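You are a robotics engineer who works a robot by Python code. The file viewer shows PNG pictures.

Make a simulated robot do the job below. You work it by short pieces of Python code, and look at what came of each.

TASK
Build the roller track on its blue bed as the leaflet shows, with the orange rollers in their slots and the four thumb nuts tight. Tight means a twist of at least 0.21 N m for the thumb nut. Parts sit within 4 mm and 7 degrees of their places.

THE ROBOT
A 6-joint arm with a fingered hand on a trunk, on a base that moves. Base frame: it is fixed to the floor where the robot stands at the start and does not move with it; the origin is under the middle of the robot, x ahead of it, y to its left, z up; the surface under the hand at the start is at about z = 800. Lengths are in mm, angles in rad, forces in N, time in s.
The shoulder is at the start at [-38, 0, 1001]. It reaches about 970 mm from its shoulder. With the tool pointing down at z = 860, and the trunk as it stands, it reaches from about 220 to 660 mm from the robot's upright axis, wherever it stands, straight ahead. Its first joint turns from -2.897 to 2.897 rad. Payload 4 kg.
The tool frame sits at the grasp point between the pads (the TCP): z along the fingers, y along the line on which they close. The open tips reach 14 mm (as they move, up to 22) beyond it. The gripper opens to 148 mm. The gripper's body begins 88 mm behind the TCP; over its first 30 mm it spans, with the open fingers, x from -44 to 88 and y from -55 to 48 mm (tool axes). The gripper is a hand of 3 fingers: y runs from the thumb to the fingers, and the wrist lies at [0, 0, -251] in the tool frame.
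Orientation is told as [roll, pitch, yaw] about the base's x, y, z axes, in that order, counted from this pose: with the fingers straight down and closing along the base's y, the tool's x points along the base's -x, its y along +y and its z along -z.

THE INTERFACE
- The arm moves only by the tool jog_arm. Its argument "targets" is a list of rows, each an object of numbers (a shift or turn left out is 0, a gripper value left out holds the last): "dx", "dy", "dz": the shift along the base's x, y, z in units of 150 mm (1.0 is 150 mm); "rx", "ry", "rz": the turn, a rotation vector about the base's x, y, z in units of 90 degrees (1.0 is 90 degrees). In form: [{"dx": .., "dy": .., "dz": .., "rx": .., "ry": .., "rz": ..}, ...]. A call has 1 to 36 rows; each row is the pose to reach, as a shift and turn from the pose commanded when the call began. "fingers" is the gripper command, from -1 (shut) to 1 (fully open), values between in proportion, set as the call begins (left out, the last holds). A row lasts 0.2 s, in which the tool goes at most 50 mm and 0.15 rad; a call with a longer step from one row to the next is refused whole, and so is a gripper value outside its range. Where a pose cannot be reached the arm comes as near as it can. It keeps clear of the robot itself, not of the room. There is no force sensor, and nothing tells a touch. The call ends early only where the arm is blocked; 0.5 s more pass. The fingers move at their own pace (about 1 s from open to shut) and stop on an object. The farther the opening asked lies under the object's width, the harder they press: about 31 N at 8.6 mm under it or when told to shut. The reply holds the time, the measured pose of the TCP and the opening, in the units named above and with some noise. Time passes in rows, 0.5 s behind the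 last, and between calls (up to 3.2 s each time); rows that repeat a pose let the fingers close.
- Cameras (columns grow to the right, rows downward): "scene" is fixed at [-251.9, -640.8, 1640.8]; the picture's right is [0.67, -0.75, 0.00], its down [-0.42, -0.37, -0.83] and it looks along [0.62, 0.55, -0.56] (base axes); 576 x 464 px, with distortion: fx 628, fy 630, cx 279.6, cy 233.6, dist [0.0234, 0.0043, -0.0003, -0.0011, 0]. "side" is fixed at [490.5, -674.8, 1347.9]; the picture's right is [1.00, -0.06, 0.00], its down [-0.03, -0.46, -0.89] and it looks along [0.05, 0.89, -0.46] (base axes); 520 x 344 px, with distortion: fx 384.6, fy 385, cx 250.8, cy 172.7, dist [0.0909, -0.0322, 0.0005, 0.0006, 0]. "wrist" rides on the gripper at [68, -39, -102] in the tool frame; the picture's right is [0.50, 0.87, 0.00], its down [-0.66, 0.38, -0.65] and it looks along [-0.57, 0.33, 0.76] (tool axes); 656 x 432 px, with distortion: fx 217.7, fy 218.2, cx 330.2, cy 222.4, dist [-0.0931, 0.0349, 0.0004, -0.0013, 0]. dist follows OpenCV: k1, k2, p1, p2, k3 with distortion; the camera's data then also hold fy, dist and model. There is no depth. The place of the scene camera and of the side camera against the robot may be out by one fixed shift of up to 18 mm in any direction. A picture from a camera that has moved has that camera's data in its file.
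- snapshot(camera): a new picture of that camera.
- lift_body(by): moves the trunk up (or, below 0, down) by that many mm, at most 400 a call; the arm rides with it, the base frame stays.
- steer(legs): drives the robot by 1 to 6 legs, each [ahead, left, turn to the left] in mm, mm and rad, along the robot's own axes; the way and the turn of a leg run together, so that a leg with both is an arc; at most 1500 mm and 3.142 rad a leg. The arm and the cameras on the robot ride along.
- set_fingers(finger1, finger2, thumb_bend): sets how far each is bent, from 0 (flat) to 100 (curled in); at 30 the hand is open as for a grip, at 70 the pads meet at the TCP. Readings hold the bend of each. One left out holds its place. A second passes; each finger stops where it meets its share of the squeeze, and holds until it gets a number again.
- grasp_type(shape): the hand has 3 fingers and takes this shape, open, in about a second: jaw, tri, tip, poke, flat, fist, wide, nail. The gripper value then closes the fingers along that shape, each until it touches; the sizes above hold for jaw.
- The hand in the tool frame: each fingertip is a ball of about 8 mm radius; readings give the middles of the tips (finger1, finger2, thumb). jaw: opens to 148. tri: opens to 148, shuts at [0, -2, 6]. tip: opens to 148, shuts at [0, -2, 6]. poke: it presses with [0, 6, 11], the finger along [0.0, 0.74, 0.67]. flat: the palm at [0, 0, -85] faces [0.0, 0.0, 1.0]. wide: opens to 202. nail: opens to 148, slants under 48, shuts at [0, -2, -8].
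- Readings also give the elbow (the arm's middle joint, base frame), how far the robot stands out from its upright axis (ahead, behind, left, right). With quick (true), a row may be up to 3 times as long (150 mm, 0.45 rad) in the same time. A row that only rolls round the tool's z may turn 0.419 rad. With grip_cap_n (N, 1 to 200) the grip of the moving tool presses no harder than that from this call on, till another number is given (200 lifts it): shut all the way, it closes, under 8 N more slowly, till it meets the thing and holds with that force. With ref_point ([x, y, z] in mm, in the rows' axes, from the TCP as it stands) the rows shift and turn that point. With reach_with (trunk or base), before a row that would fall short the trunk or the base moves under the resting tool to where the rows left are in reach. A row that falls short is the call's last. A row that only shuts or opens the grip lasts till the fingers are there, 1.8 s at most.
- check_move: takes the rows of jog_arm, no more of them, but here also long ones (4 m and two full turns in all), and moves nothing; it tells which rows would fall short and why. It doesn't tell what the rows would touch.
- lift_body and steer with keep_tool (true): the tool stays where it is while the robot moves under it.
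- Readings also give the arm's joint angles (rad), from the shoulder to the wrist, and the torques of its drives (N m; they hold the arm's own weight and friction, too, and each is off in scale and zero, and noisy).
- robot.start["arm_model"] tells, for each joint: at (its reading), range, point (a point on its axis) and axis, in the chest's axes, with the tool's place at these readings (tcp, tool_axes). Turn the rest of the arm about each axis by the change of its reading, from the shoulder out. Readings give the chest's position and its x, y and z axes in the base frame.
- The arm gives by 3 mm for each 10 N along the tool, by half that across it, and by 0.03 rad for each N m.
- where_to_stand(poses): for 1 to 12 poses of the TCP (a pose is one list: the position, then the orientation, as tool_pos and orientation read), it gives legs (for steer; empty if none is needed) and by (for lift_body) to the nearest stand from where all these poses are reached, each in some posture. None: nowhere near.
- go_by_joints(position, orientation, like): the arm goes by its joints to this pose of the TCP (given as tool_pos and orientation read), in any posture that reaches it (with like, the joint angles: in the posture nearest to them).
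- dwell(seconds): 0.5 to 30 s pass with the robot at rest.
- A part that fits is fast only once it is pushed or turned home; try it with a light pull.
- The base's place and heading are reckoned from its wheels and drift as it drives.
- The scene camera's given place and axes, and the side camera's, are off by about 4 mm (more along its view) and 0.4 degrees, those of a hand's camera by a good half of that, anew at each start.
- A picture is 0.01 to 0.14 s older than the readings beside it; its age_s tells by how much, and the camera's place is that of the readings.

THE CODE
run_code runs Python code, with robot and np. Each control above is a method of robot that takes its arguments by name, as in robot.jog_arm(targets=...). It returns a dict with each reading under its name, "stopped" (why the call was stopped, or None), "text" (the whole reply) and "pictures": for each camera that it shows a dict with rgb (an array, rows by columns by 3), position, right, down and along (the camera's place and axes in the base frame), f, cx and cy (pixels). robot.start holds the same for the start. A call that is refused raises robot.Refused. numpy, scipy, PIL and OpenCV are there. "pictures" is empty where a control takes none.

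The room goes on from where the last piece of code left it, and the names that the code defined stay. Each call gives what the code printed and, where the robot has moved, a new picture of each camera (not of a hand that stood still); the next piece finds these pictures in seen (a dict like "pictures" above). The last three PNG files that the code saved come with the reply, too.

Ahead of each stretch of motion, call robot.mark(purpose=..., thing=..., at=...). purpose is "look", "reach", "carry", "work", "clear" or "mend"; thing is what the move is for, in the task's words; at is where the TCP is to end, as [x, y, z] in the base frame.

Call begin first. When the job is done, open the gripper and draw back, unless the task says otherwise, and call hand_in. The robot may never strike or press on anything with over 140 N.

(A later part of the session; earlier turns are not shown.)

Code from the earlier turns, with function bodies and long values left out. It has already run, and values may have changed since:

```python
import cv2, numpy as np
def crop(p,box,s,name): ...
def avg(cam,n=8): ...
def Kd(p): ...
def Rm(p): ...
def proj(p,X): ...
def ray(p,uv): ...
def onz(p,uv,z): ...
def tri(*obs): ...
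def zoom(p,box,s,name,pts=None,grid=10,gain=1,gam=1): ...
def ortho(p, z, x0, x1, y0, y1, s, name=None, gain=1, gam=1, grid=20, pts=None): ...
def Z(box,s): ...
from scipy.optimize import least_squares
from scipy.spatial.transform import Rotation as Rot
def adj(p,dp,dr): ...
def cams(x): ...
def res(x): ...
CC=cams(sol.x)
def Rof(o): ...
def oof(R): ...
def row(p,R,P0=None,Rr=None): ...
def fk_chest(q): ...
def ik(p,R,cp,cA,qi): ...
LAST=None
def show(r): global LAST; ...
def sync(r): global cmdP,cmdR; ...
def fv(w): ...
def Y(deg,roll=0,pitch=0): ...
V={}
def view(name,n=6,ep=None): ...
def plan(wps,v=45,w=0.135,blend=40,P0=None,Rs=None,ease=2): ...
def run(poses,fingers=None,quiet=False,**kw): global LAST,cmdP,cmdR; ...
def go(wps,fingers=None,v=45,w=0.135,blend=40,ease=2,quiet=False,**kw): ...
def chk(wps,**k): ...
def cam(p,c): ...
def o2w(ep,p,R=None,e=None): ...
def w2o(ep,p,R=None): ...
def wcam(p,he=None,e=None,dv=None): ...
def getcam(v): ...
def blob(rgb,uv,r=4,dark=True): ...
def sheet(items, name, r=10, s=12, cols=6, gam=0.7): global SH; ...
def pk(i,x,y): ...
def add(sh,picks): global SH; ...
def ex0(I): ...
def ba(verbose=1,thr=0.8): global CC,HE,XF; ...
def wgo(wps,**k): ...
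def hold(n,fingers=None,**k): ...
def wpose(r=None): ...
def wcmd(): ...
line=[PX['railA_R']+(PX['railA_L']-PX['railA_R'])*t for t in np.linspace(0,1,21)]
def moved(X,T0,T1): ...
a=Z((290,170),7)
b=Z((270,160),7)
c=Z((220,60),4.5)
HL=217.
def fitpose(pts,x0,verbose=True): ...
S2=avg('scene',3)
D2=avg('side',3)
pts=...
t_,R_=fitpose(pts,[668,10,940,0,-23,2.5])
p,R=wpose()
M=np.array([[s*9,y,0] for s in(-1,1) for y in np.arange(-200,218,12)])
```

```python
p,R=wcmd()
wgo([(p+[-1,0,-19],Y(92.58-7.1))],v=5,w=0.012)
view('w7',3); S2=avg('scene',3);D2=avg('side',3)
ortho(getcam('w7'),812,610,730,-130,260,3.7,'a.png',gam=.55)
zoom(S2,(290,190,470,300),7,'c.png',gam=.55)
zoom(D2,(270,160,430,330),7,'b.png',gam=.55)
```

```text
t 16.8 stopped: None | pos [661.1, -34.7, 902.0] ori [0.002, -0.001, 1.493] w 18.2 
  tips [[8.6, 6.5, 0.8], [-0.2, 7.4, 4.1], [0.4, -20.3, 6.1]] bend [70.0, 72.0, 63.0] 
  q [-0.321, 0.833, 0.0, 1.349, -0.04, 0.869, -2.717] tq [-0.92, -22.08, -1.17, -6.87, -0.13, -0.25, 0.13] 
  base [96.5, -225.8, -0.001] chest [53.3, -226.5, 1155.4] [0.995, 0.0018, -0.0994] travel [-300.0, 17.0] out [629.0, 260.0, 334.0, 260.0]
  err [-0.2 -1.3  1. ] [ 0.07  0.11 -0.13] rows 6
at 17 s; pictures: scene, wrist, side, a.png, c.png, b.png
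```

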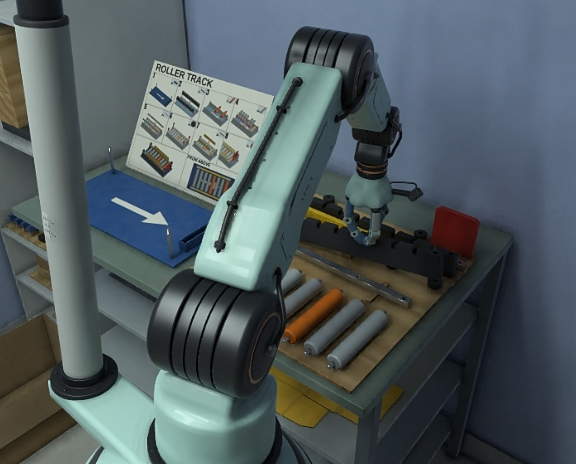

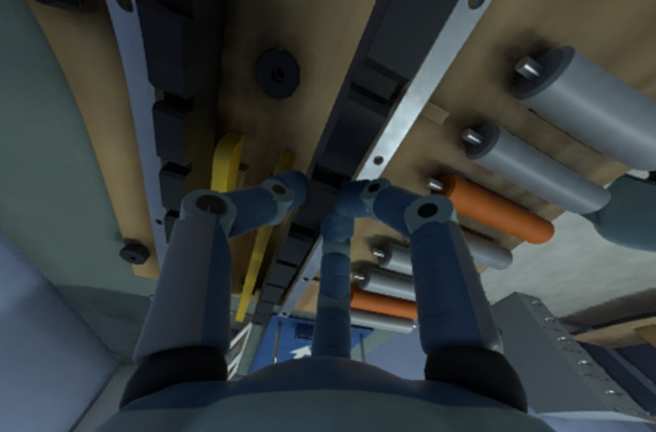

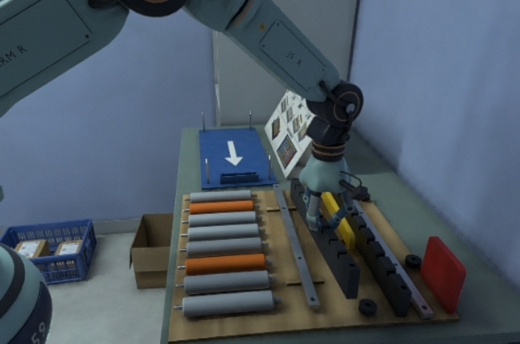

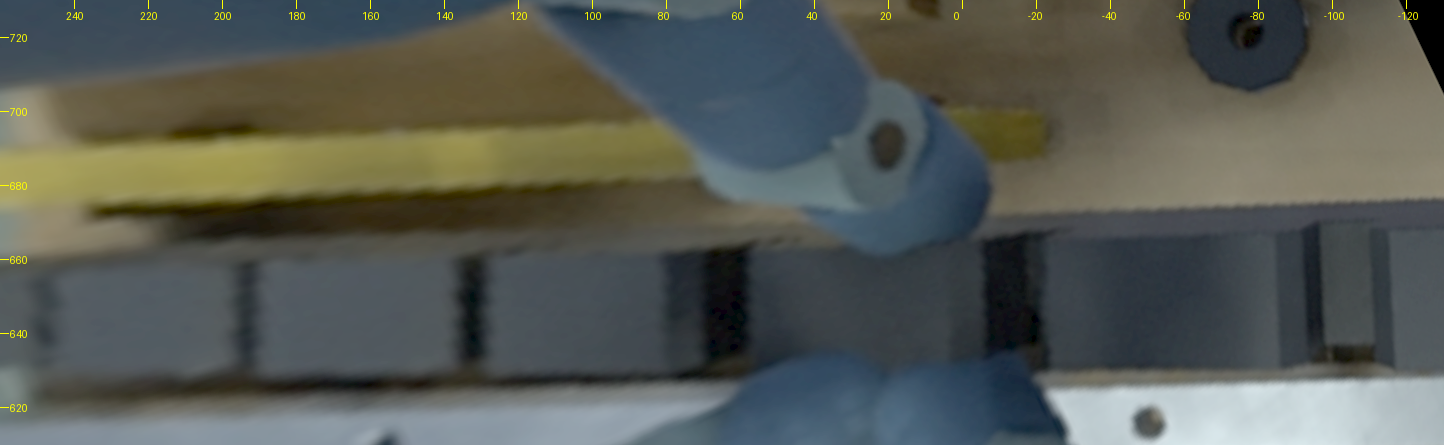

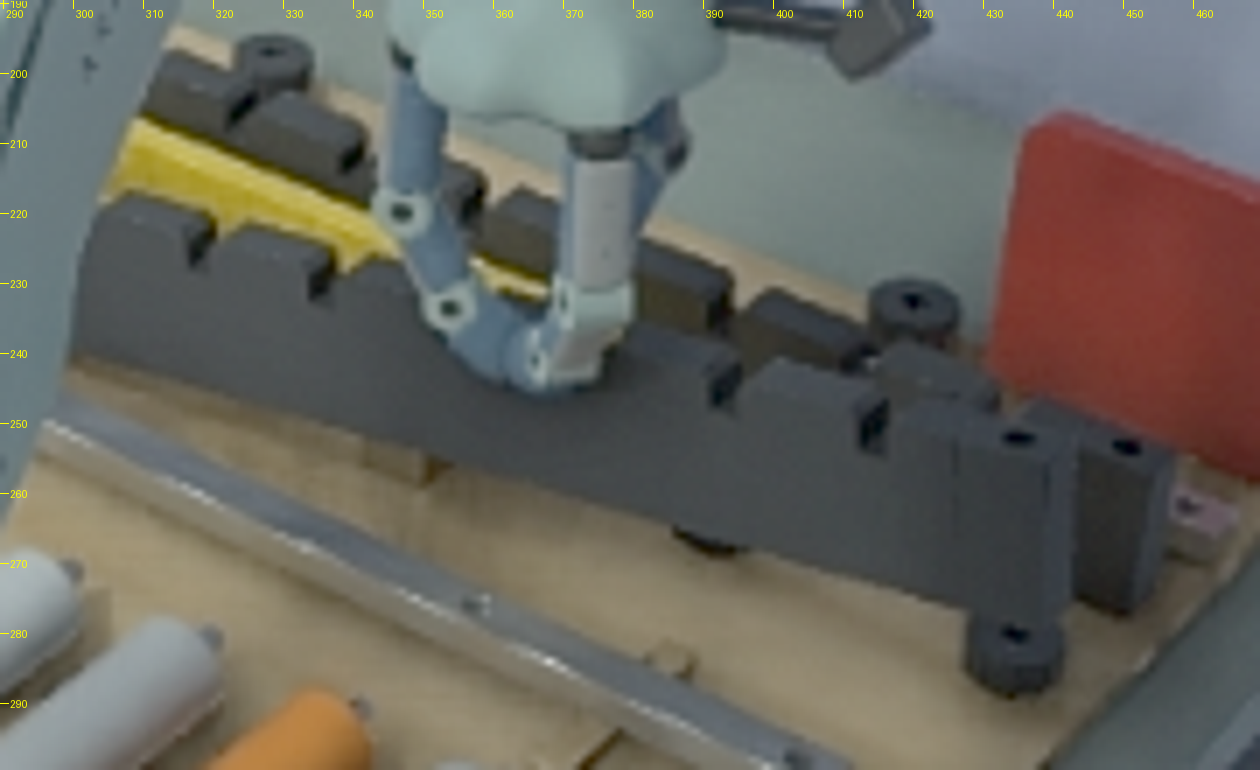

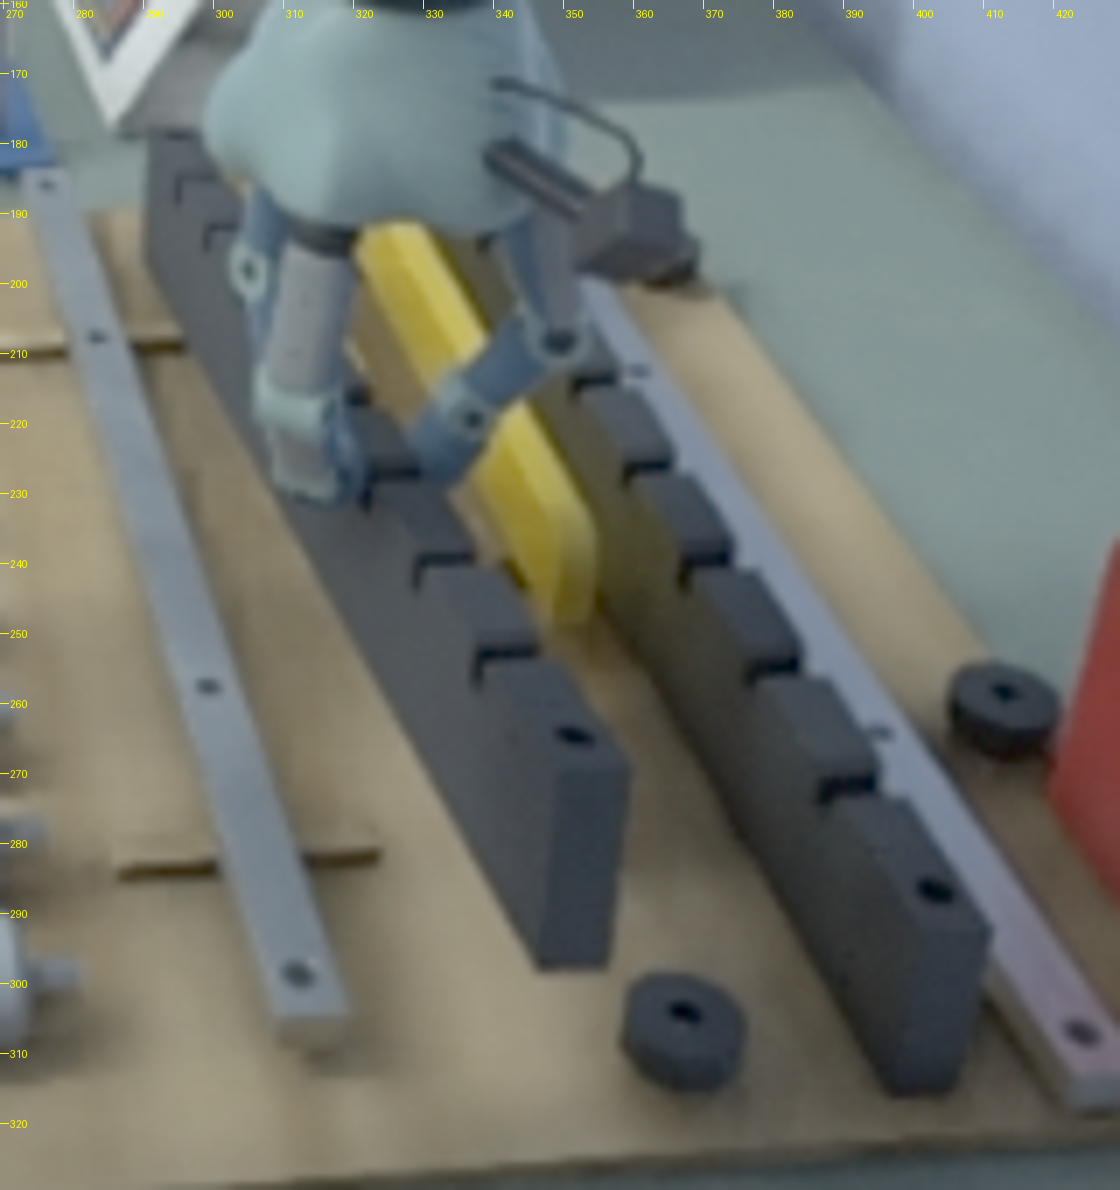

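```python
p,R=wcmd()
R2=Y(92.58-8.1)
e=np.array([p[0]+2.6+50*0.045,p[1]-50,861])
robot.mark(purpose='mend',thing='near side rail',at=list(e))
wgo([(p+[2.6+25*0.045,-25,-3],R2),(p+[2.6+48*0.045,-48,-25],R2),(e,R2)],v=9,w=0.012,blend=6)
view('w8',3); S2=avg('scene',3);D2=avg('side',3)
ortho(getcam('w8'),863.5,620,730,-200,200,3.7,'a.png',gam=.55,pts=line)
zoom(S2,(290,210,480,320),7,'c.png',gam=.55)
zoom(D2,(270,170,430,344),7,'b.png',gam=.55)
```

```text
t 19.4 stopped: None | pos [667.6, -83.4, 862.3] ori [-0.004, 0.002, 1.479] w 18.1 
  tips [[9.7, 6.7, 2.2], [-0.2, 7.4, 4.1], [0.4, -20.3, 6.1]] bend [70.0, 72.0, 63.0] 
  q [-0.241, 0.876, 0.0, 1.389, -0.038, 0.778, -2.782] tq [-0.8, -20.48, -1.35, -5.96, -0.35, -0.14, 0.17] 
  base [96.5, -225.8, -0.001] chest [53.1, -226.6, 1155.5] [0.9951, 0.0018, -0.0991] travel [-300.0, 17.0] out [634.0, 260.0, 334.0, 260.0]
  err [ 1.3 -0.   1.3] [-0.14 -0.22  0.07] rows 11
at 19 s; pictures: scene, wrist, side, a.png, c.png, b.png
```

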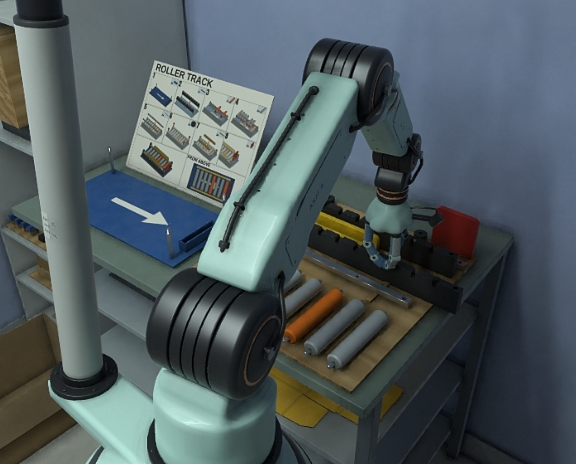

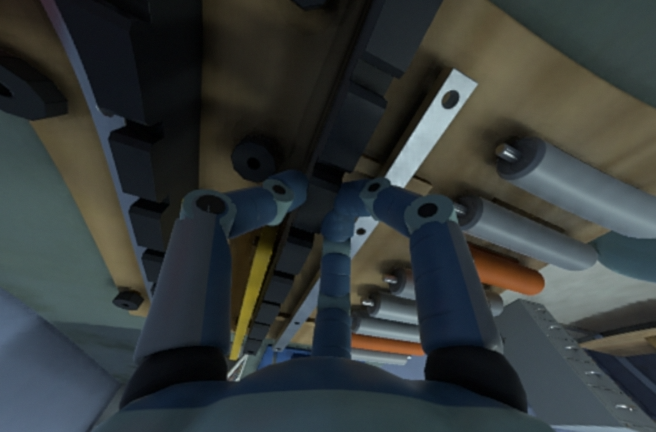

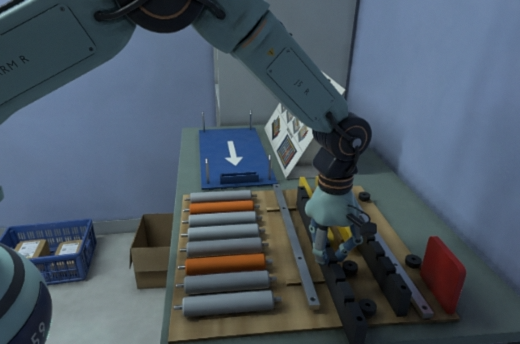

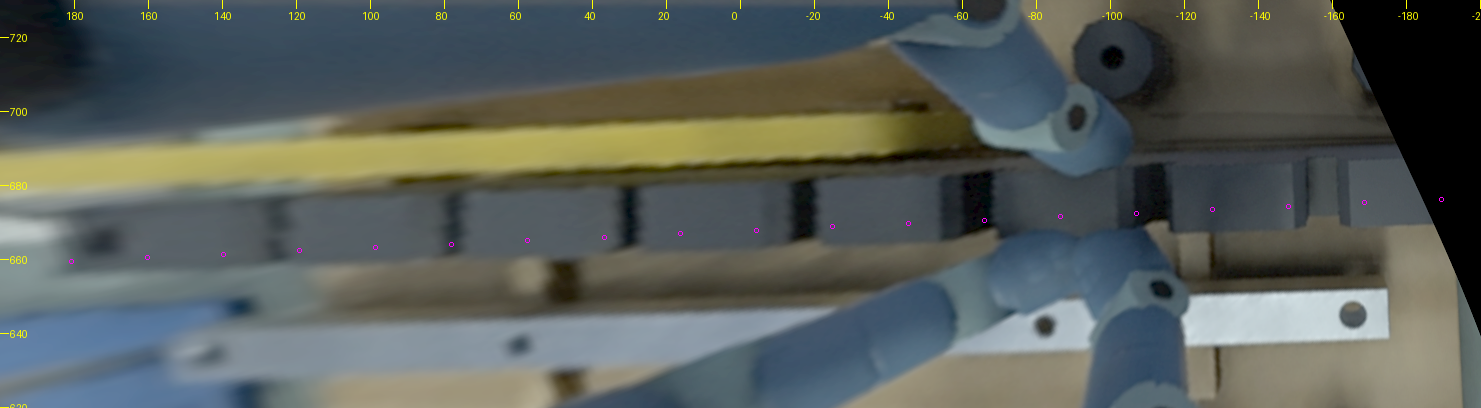

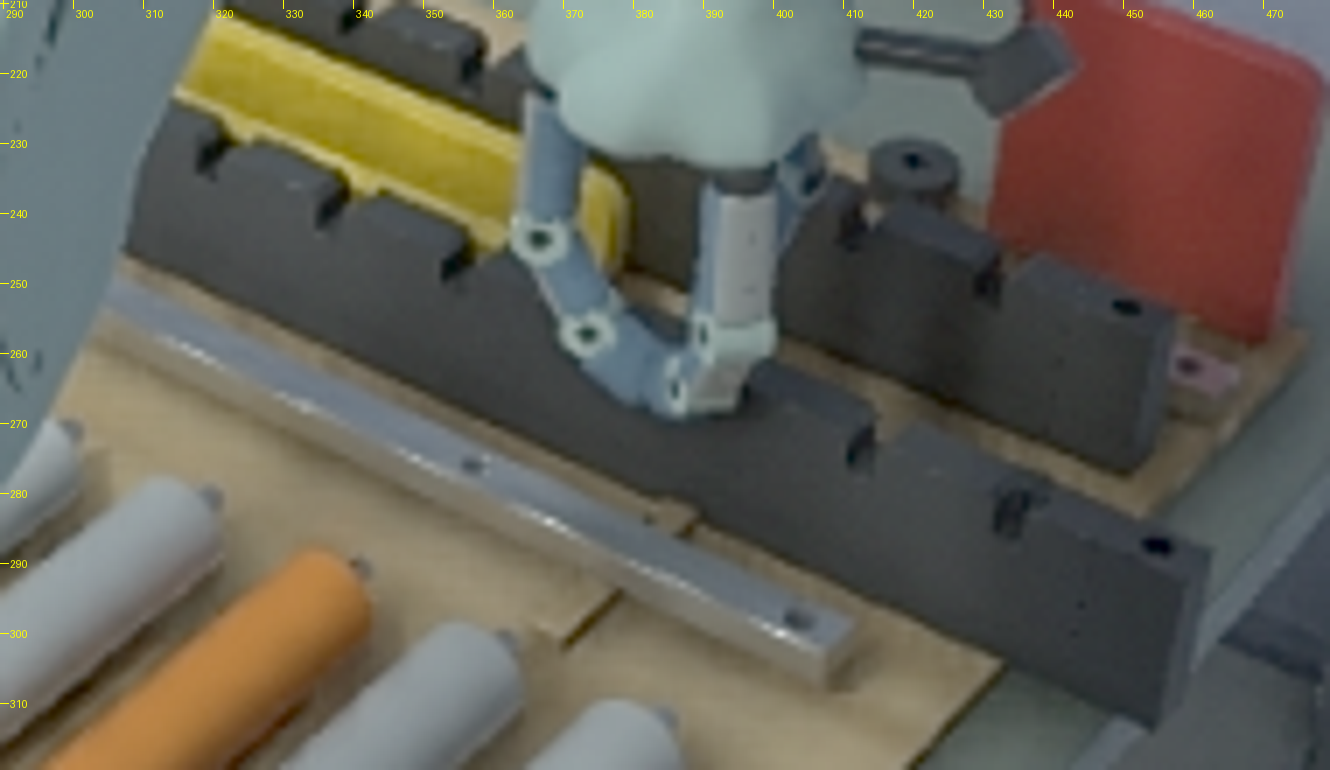

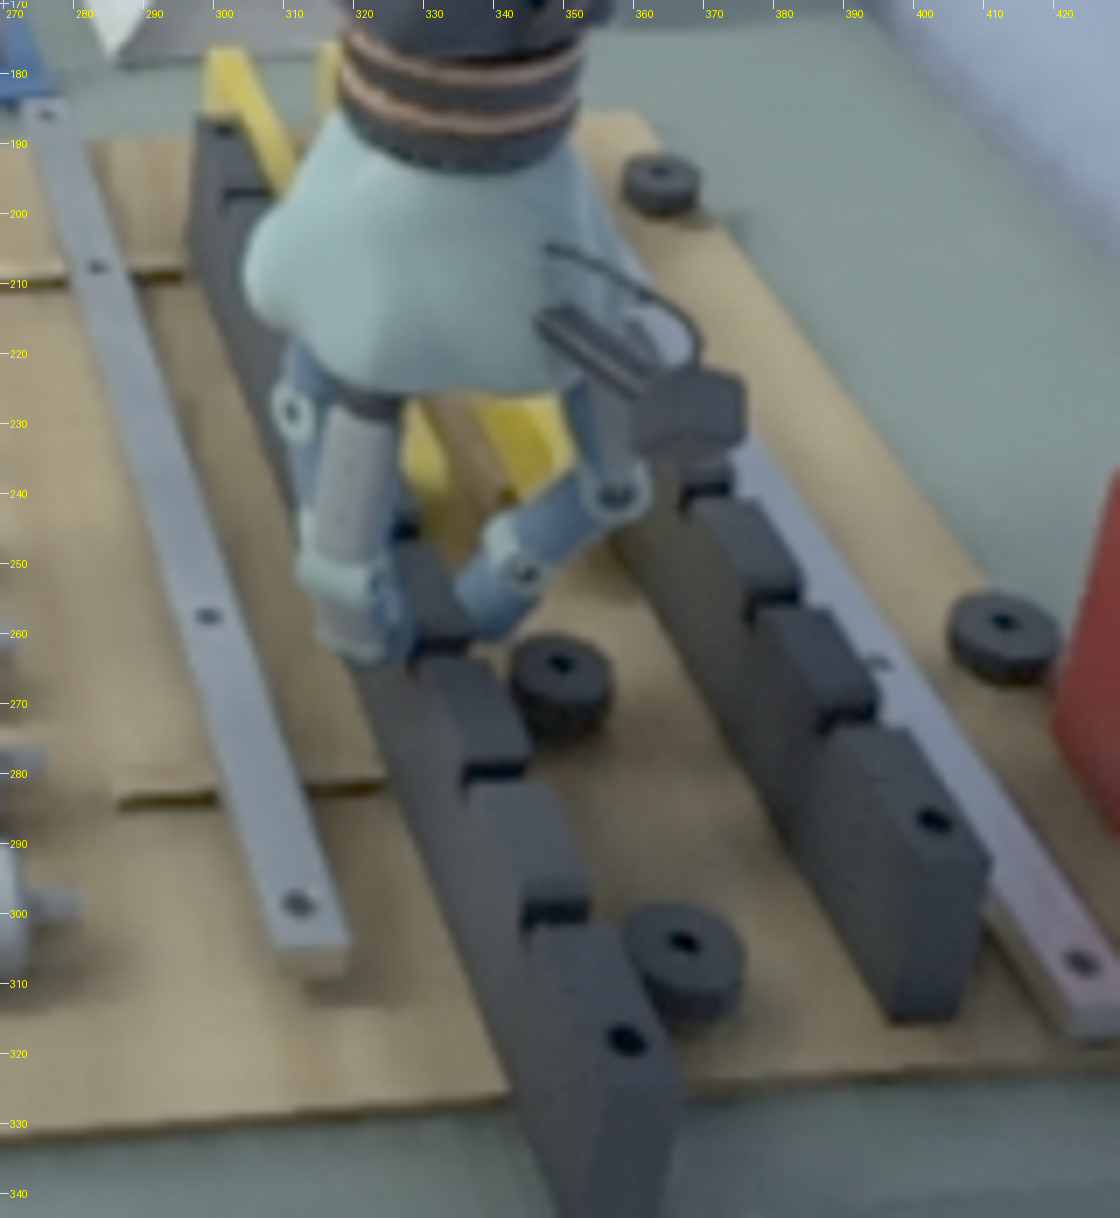

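```python
p,R=wcmd()
Rg=Y(92.55); cA_=np.array([674.2,-40.5,847.]); g=cA_-Rg[:,1]*1.0
robot.mark(purpose='mend',thing='near side rail',at=list(g))
wgo([(p+[0.5,0,0.5],R)],fingers=86,quiet=True)
wgo([(g+[1,-18,8],Rg),(g,Rg)],v=16,w=0.05,blend=8)
view('w9',4); S2=avg('scene',3);D2=avg('side',3)
uA=np.array([-np.sin(np.radians(2.55)),np.cos(np.radians(2.55)),0])
line=[cA_+uA*t for t in np.arange(-164.5,165,23.5)]
ortho(getcam('w9'),863.5,620,730,-160,200,4,'a.png',gam=.55,pts=line)
print(wpose())
sheet([('s',S2['rgb'],proj(CC['s'],cA_-uA*205.8+[0,0,16.5])),('d',D2['rgb'],proj(CC['d'],cA_-uA*205.8+[0,0,16.5])),('d',D2['rgb'],proj(CC['d'],cA_+uA*205.8+[0,0,16.5]))],'b.png',cols=3)
```

```text
err [ 0.7 -0.   0.5] [-0.24 -0.09  0.01] rows 1
t 22.6 stopped: None | pos [673.7, -37.5, 846.4] ori [-0.001, -0.004, 1.617] w 86.0 
  tips [[44.7, 25.5, 6.9], [-44.0, 25.4, 6.3], [-0.4, -51.0, 5.4]] bend [47.0, 47.0, 46.0] 
  q [-0.309, 0.949, 0.0, 1.285, -0.04, 0.813, -2.85] tq [-0.91, -21.4, -1.22, -5.74, -0.08, -0.2, 0.08] 
  base [96.5, -225.8, -0.001] chest [53.1, -226.5, 1155.4] [0.9951, 0.0018, -0.0992] travel [-300.0, 17.0] out [657.0, 260.0, 334.0, 260.0]
  err [ 0.3 -2.7 -0.6] [ 0.23 -0.05 -0.1 ] rows 7
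(array([675.464, -43.172, 846.4  ]), array([[ 0.043, -0.999,  0.001],
       [-0.999, -0.043,  0.004],
       [-0.004, -0.001, -1.   ]]))
at 23 s; pictures: scene, wrist, side, a.png, b.png
```

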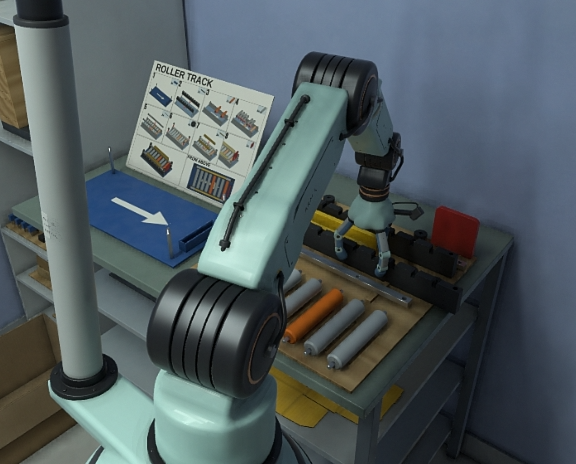

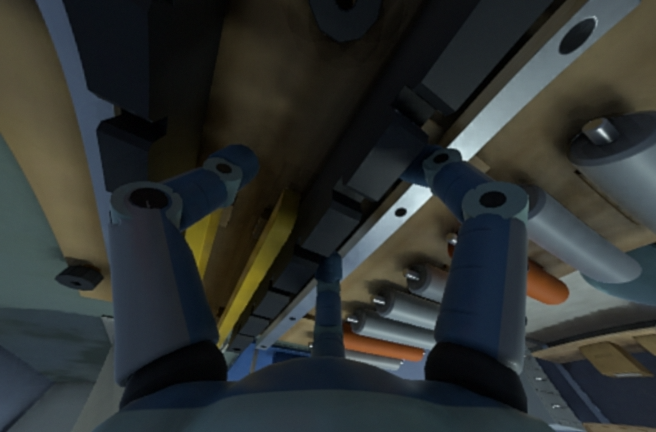

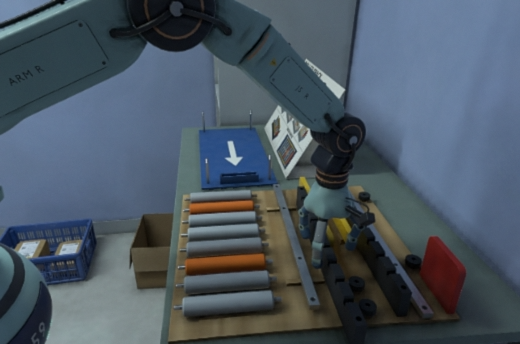

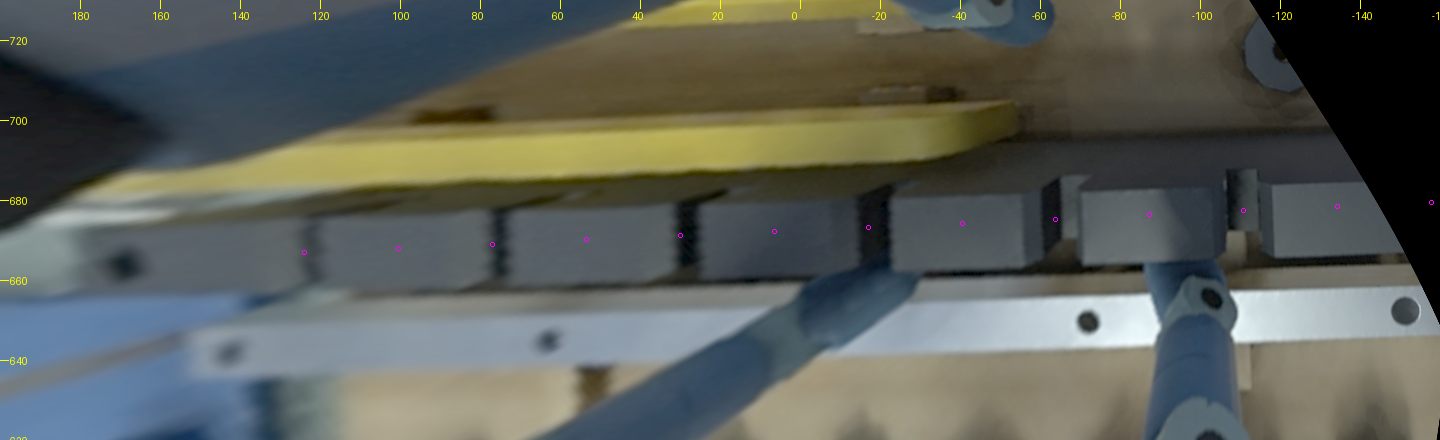

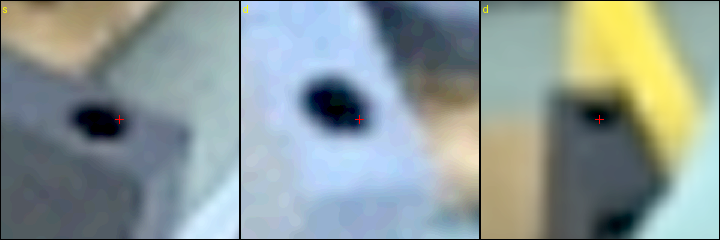

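```python
r=robot.set_fingers(finger1=55.4,finger2=55.4,thumb_bend=73); show(r)
view('w10',4)
line=[np.array([672.0,-40.5,0])+np.array([-.0366,1,0])*t for t in np.arange(-164.5,165,23.5)]
ortho(getcam('w10'),863.5,620,730,-160,200,4,'a.png',gam=.55,pts=line)
```

```text
t 23.9 stopped: None | pos [673.9, -37.6, 846.1] ori [-0.001, -0.004, 1.617] w 26.8 
  tips [[29.7, 21.0, 5.7], [-30.1, 21.8, 5.8], [0.1, -6.3, 6.2]] bend [54.0, 54.0, 70.0] 
  q [-0.307, 0.949, 0.0, 1.285, -0.038, 0.812, -2.852] tq [-1.31, -21.58, -1.3, -5.63, -0.2, -0.06, 0.16] 
  base [96.6, -225.8, -0.001] chest [53.3, -226.5, 1155.4] [0.9951, 0.0018, -0.0993] travel [-300.0, 17.0] out [639.0, 260.0, 334.0, 260.0]
at 24 s; pictures: scene, wrist, side, a.png
```

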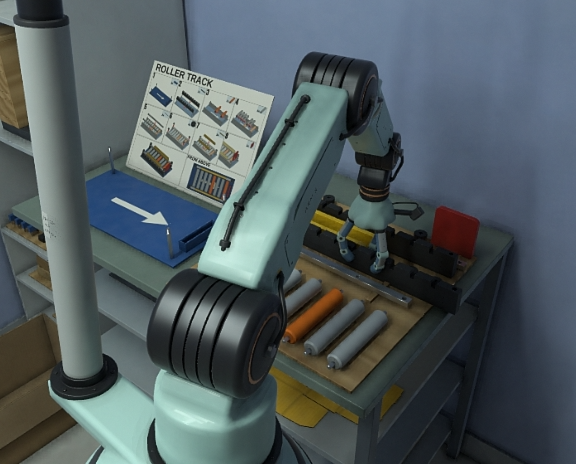

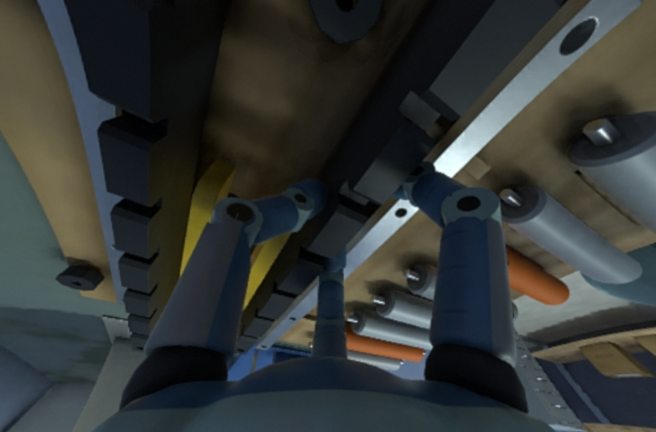

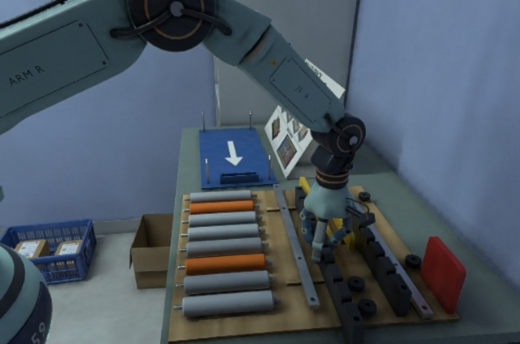

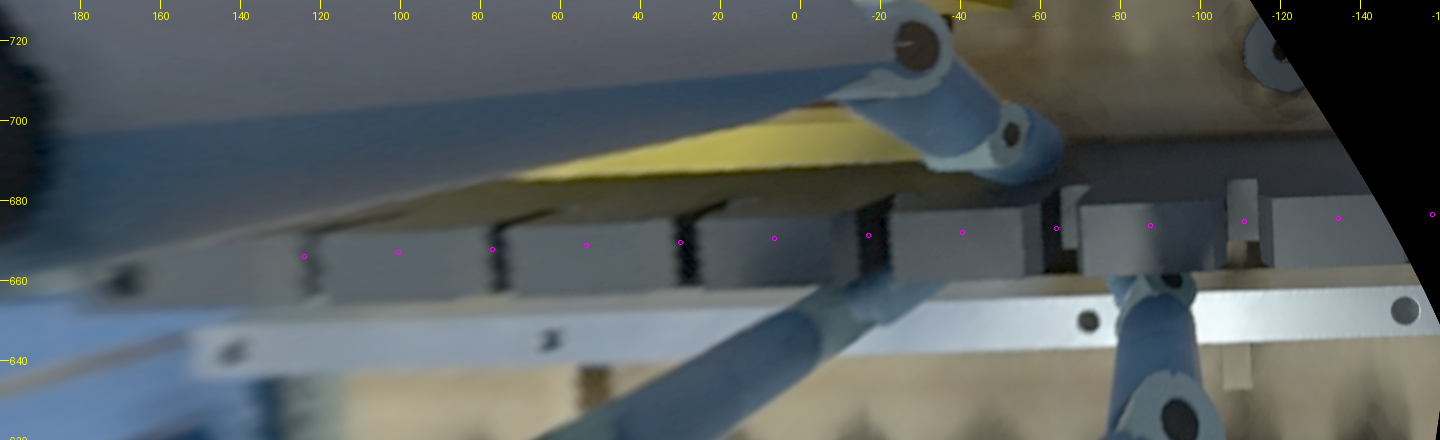

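```python
robot.mark(purpose='carry',thing='near side rail',at=[408,512,848])
Tg=wpose(); p,R=wcmd()
wgo([(p+[0,0,105],R)],v=25)
view('w11'); S2=avg('scene',4);D2=avg('side',4)
T1=wpose()
# rail in world at grasp
t0=np.array([668.8,-40.5,863.5]); R0_=Rot.from_euler('yxz',[-2,0,2.3],degrees=True).as_matrix()
t_=moved(t0,Tg,T1); R_=T1[1]@Tg[1].T@R0_
def seg(a,b,n=None):
    a=np.array(a,float);b=np.array(b,float); n=n or max(2,int(np.linalg.norm(b-a)/4))
    return a+(b-a)*np.linspace(0,1,n)[:,None]
def boxpts(hx,hy,z0,z1,st=8):
    o=[]
    for sx in(-1,1):
        for z in(z0,z1): o.append(seg([sx*hx,-hy,z],[sx*hx,hy,z],int(2*hy/st)))
        for sy in(-1,1): o.append(seg([sx*hx,sy*hy,z0],[sx*hx,sy*hy,z1],max(2,int(abs(z1-z0)/st*1.5))))
    return np.concatenate(o)
M=np.r_[boxpts(9,HL,-55,0,12),[[0,-205.8,0],[0,205.8,0]]]
def vis(c,X):
    X=np.array(X); return proj(c,X[((X-c['position'])@c['along'])>0.35*np.linalg.norm(X-c['position'],axis=1)])
zoom(V['w11'],(190,0,490,380),3.5,'a.png',gam=.5,pts=vis(getcam('w11'),M@R_.T+t_),grid=20)
zoom(S2,(300,170,490,290),7,'c.png',gam=.55,pts=vis(CC['s'],M@R_.T+t_))
zoom(D2,(280,130,400,320),7,'b.png',gam=.55,pts=vis(CC['d'],M@R_.T+t_))
```

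```text
t 25.7 stopped: None | pos [673.0, -36.2, 952.7] ori [-0.003, -0.004, 1.617] w 26.3 
  tips [[31.7, 23.2, 5.3], [-30.8, 24.1, 5.7], [-0.3, -3.8, 4.2]] bend [54.0, 54.0, 73.0] 
  q [-0.314, 0.777, 0.0, 1.292, -0.035, 0.977, -2.854] tq [-0.82, -21.9, -1.26, -7.17, -0.11, -0.09, 0.1] 
  base [96.5, -225.8, -0.001] chest [53.3, -226.5, 1155.4] [0.995, 0.0018, -0.0994] travel [-300.0, 17.0] out [638.0, 260.0, 334.0, 260.0]
  err [-0.4 -1.4  0.7] [ 0.24 -0.16 -0.1 ] rows 7
at 26 s; pictures: scene, wrist, side, a.png, c.png, b.png
```

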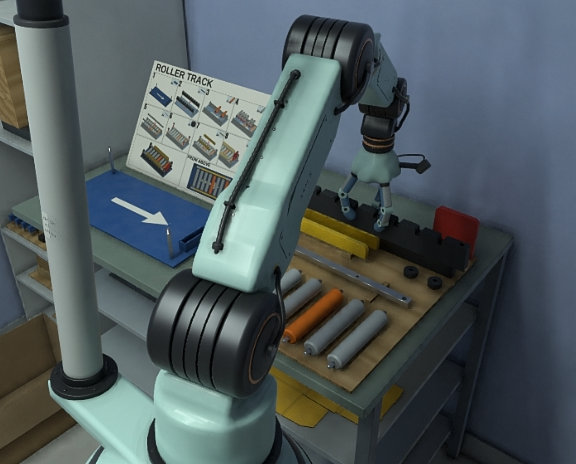

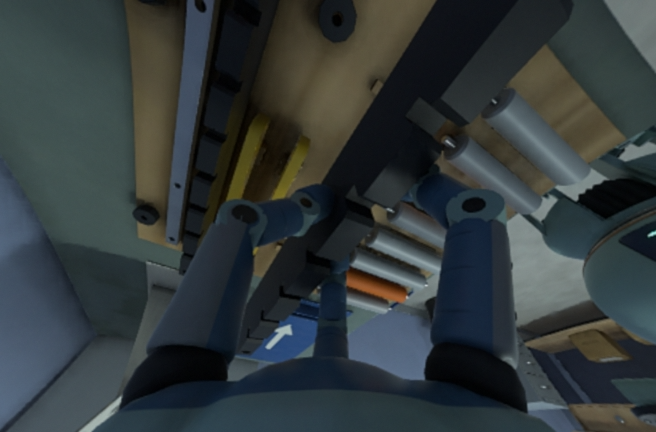

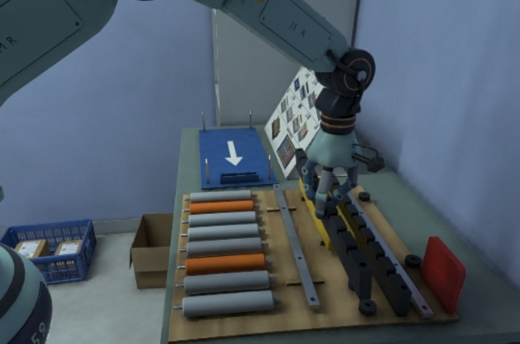

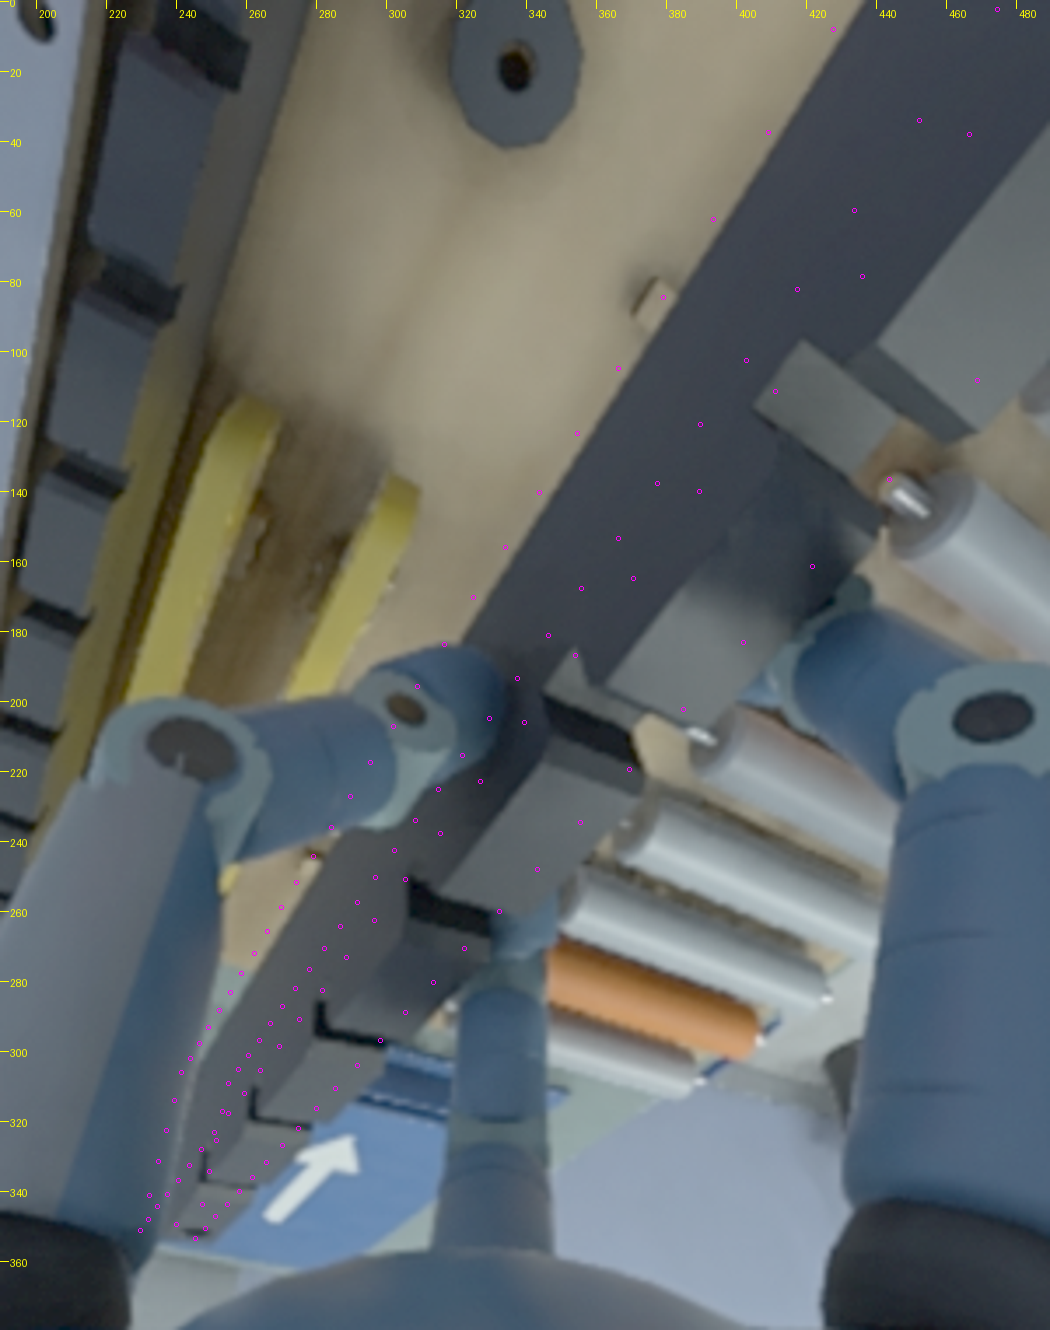

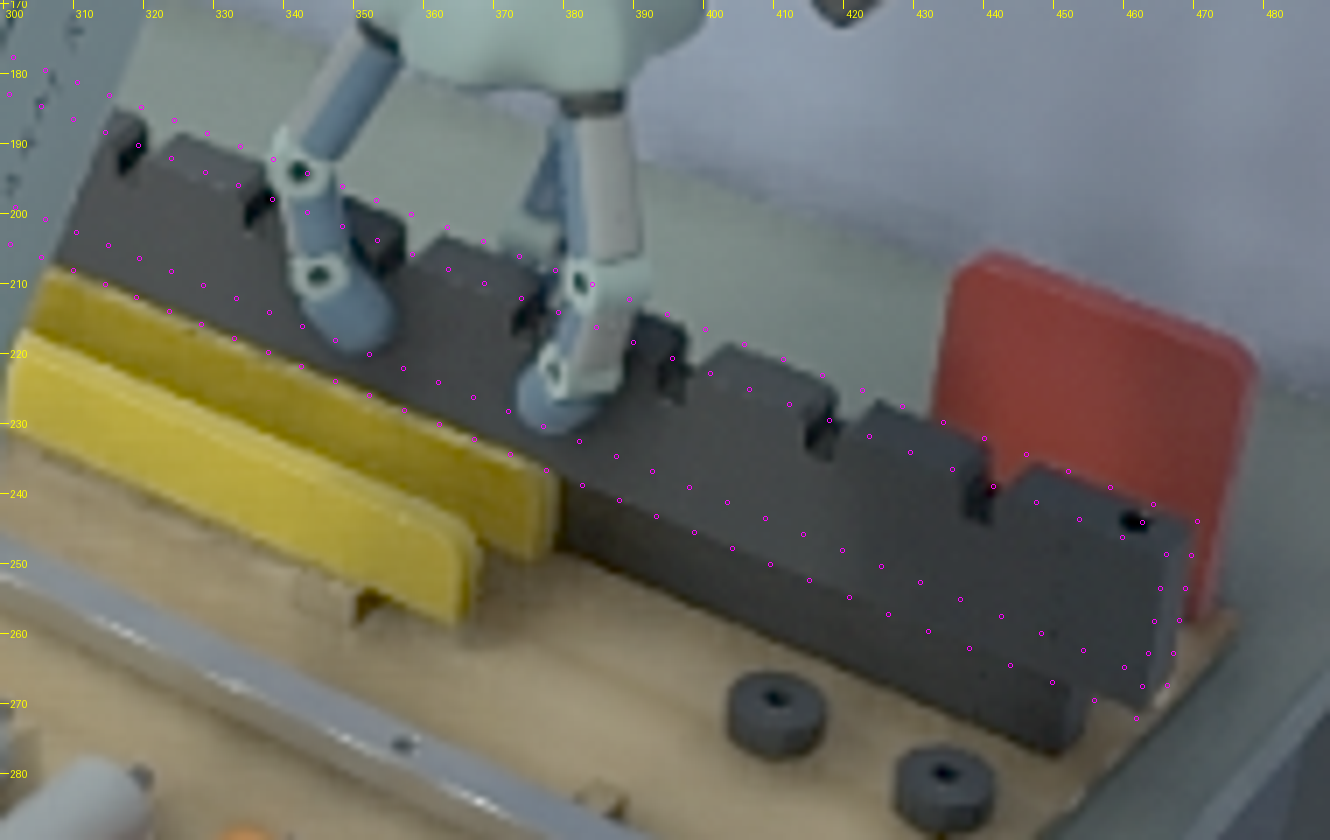

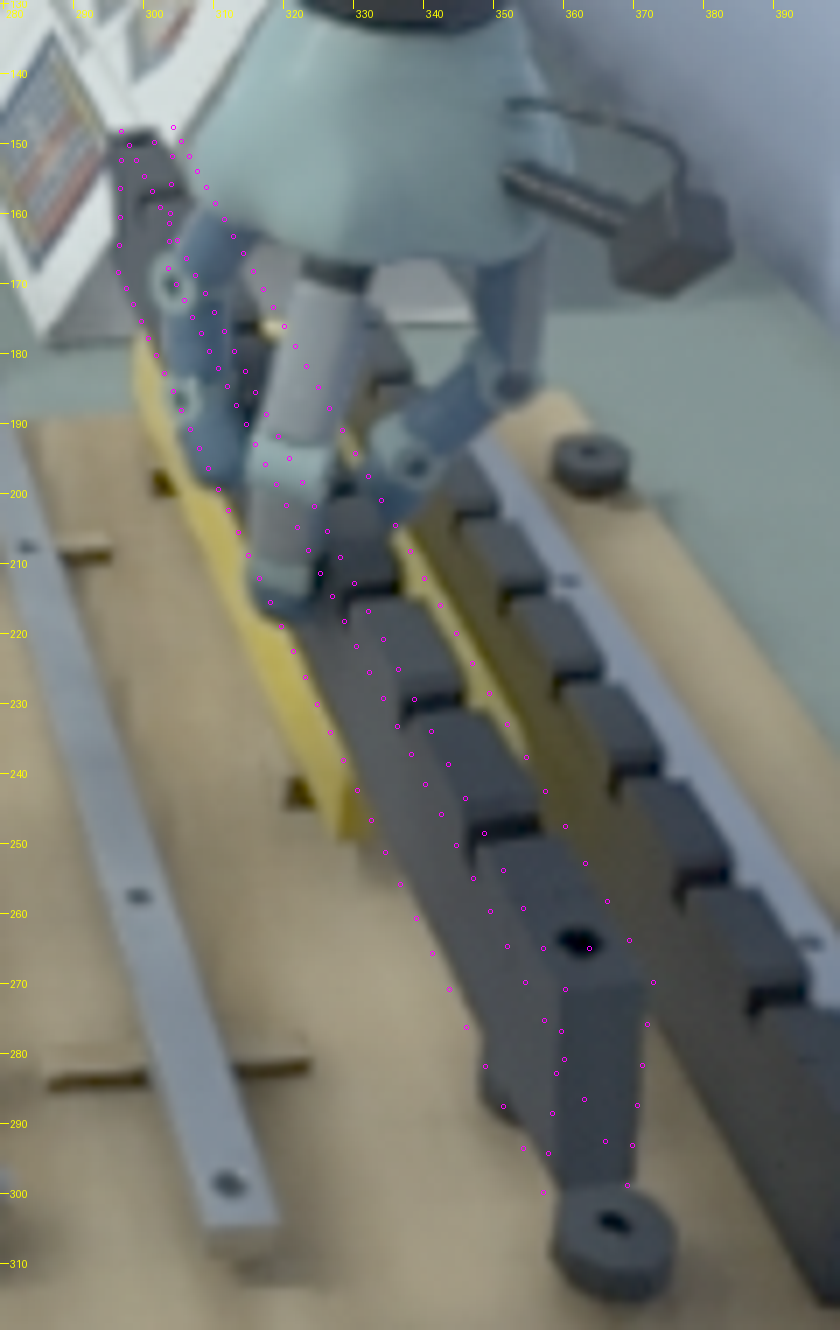

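```python
def samp(rgb,uv):
    return cv2.remap(rgb,uv[...,0].astype(np.float32),uv[...,1].astype(np.float32),cv2.INTER_CUBIC,borderMode=cv2.BORDER_REPLICATE)
def edge_meas(c,rgb,A,T,rng,minc=2.0):
    # A: 3D points, T: tangents (world). returns measured uv, normal, strength
    u=proj(c,A); u2=proj(c,A+T*0.5); t=u2-u; t/=np.linalg.norm(t,axis=1)[:,None]; n=np.c_[-t[:,1],t[:,0]]
    ds=np.arange(-rng-1,rng+1.01,.25); img=rgb.astype(np.float32)
    prof=np.mean([samp(img,u[:,None]+n[:,None]*ds[None,:,None]+t[:,None]*k) for k in(-1,0,1)],0)
    g=np.linalg.norm(prof[:,6:]-prof[:,:-6],axis=2)/1.5; dd=ds[3:-3]
    gw=g*np.exp(-0.5*(dd/(rng*1.0))**2); i=np.clip(gw.argmax(1),2,len(dd)-3); ar=np.arange(len(A))
    for _ in range(3):
        i=np.clip(i+(g[ar,i+1]>g[ar,i]).astype(int)-(g[ar,i-1]>g[ar,i]).astype(int),2,len(dd)-3)
    y0,y1,y2=g[ar,i-2],g[ar,i],g[ar,i+2]; off=np.clip(0.5*(y0-y2)/(y0-2*y1+y2-1e-9),-1,1)*.5
    d=dd[i]+off; ok=(y1>minc)&(np.abs(d)<rng)&(u[:,0]>3)&(u[:,1]>3)&(u[:,0]<rgb.shape[1]-4)&(u[:,1]<rgb.shape[0]-4)
    return u+n*d[:,None],n,ok
def Rx6(x): return Rot.from_euler('yxz',x[3:6],degrees=True).as_matrix()
def x6(t,R): return np.r_[t,Rot.from_matrix(R).as_euler('yxz',degrees=True)]
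def efit(E,x0,pts=(),rngs=(4,2.5,1.5,1.5),prior=None,verbose=True):
    # E: list of (cam,rgb,a,b,weight)
    x=np.array(x0,float); xp=x.copy()
    for rng in rngs:
        R=Rx6(x); ms=[]
        for e in E:
            c,rgb,a,b=e[:4]; wt=e[4] if len(e)>4 else 1
            a=np.array(a,float);b=np.array(b,float)
            L=np.linalg.norm(proj(c,R@a+x[:3])-proj(c,R@b+x[:3])); A=seg(a,b,int(np.clip(L/3,2,30))); T=(b-a)/np.linalg.norm(b-a)
            uv,n,ok=edge_meas(c,rgb,A@R.T+x[:3],np.tile(R@T,(len(A),1)),rng)
            ms.append((c,A[ok],uv[ok],n[ok],wt))
        def parts(x):
            R=Rx6(x); return [((proj(c,A@R.T+x[:3])-uv)*n).sum(1) if len(A) else np.zeros(0) for c,A,uv,n,wt in ms]
        def f(x):
            R=Rx6(x); r=[p*m[4] for p,m in zip(parts(x),ms)]
            r+=[(proj(c,R@np.array(m,float)+x[:3])-uv)*2 for c,m,uv in pts]
            r.append((x-xp)*(0.01 if prior is None else 0.35/np.array(prior)))
            return np.concatenate(r)
        s=least_squares(f,x,loss='cauchy',f_scale=.5); x=s.x
    if verbose:
        print('pose',np.round(x,2),'sd',np.round(.35*np.sqrt(np.diag(np.linalg.inv(s.jac.T@s.jac))),2))
        print(' edges',[(len(p),round(float(np.median(p)),1)) if len(p) else 0 for p in parts(x)])
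        if len(pts): print(' pts',[np.round(proj(c,Rx6(x)@np.array(m,float)+x[:3])-uv,1).tolist() for c,m,uv in pts])
    return x
a=Z((300,170),7);b=Z((280,130),7);c=Z((190,0),3.5); cw=getcam('w11')
pts=[(CC['s'],[0,-205.8,0],a(1135,521)),(CC['d'],[0,-205.8,0],b(580,942)),(CC['d'],[0,205.8,0],b(138,140)),(cw,[0,205.8,0],c(196,1233)),
(CC['d'],[-9,-HL,0],b(560,988)),(CC['d'],[9,-HL,0],b(648,982)),(CC['s'],[9,-HL,0],a(1192,520)),(CC['s'],[-9,-HL,-55],a(1143,712)),
(cw,[9,-77.5,0],c(878,375)),(cw,[-9,-77.5,0],c(979,430)),(cw,[9,-30.5,0],c(605,686)),(cw,[9,16.5,0],c(437,896))]
t_,R_=fitpose(pts,x6(t_,R_))
TEETH=[(-16.5+47*k,16.5+47*k) for k in range(-3,4)]
W=V['w11']['rgb']
E=[(cw,W,[9,-115,-55],[9,-25,-55]),(cw,W,[9,90,-55],[9,140,-55]),(cw,W,[9,-108,0],[9,-80,0]),(cw,W,[-9,-108,0],[-9,-80,0]),(cw,W,[9,-45,0],[9,-32,0]),(cw,W,[9,-14,0],[9,14,0]),(cw,W,[-9,-14,0],[-9,10,0]),
(cw,W,[-9,80,0],[-9,108,0]),(cw,W,[-9,127,0],[-9,155,0]),(cw,W,[-9,174,0],[-9,210,0]),(cw,W,[-7,-77.5,0],[7,-77.5,0]),
(CC['d'],D2['rgb'],[-9,-HL,-5],[-9,-HL,-50]),(CC['d'],D2['rgb'],[9,-HL,-15],[9,-HL,-50]),(CC['d'],D2['rgb'],[-9,-150,-55],[-9,-20,-55]),(CC['d'],D2['rgb'],[-9,HL,-5],[-9,HL,-50]),
(CC['s'],S2['rgb'],[-9,-20,-55],[-9,100,-55]),(CC['s'],S2['rgb'],[9,-210,0],[9,-175,0]),(CC['s'],S2['rgb'],[9,-155,0],[9,-127,0]),(CC['s'],S2['rgb'],[9,-108,0],[9,-80,0]),(CC['s'],S2['rgb'],[9,80,0],[9,108,0])]
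xr=efit(E,x6(t_,R_),pts[:4]); t_,R_=xr[:3],Rx6(xr)
zoom(V['w11'],(190,0,590,380),3.3,'a.png',gam=.5,pts=vis(cw,M@R_.T+t_),grid=20)
```

```text
[662.88 -39.02 971.54  -8.87  -0.03   2.86] 
 [[0.3, 0.2], [-0.7, 0.1], [-0.5, -0.1], [0.2, 0.2], [-1.1, 0.0], [-1.2, -1.5], [0.1, -0.3], [-0.1, -0.5], [-0.3, -9.6], [0.0, 0.1], [-0.2, 0.2], [0.3, -0.1]]
pose [662.73 -38.9  971.3   -5.78  -0.06   2.73] sd [0.05 0.04 0.09 0.06 0.04 0.02]
 edges [(27, 0.1), (10, 0.1), (25, 0.2), (29, -0.3), (9, 0.2), (13, -0.1), (8, -0.3), (6, -0.1), (4, -0.3), (4, -0.4), (10, 0.0), (4, 1.3), (5, 1.2), (16, -0.9), (5, 0.7), (17, -0.2), (6, 0.0), (4, -0.0), (4, 0.0), (3, 0.1)]
 pts [[0.1, 0.4], [-1.1, 0.1], [-0.4, 0.0], [-0.1, -0.2]]
at 26 s; pictures: a.png
```

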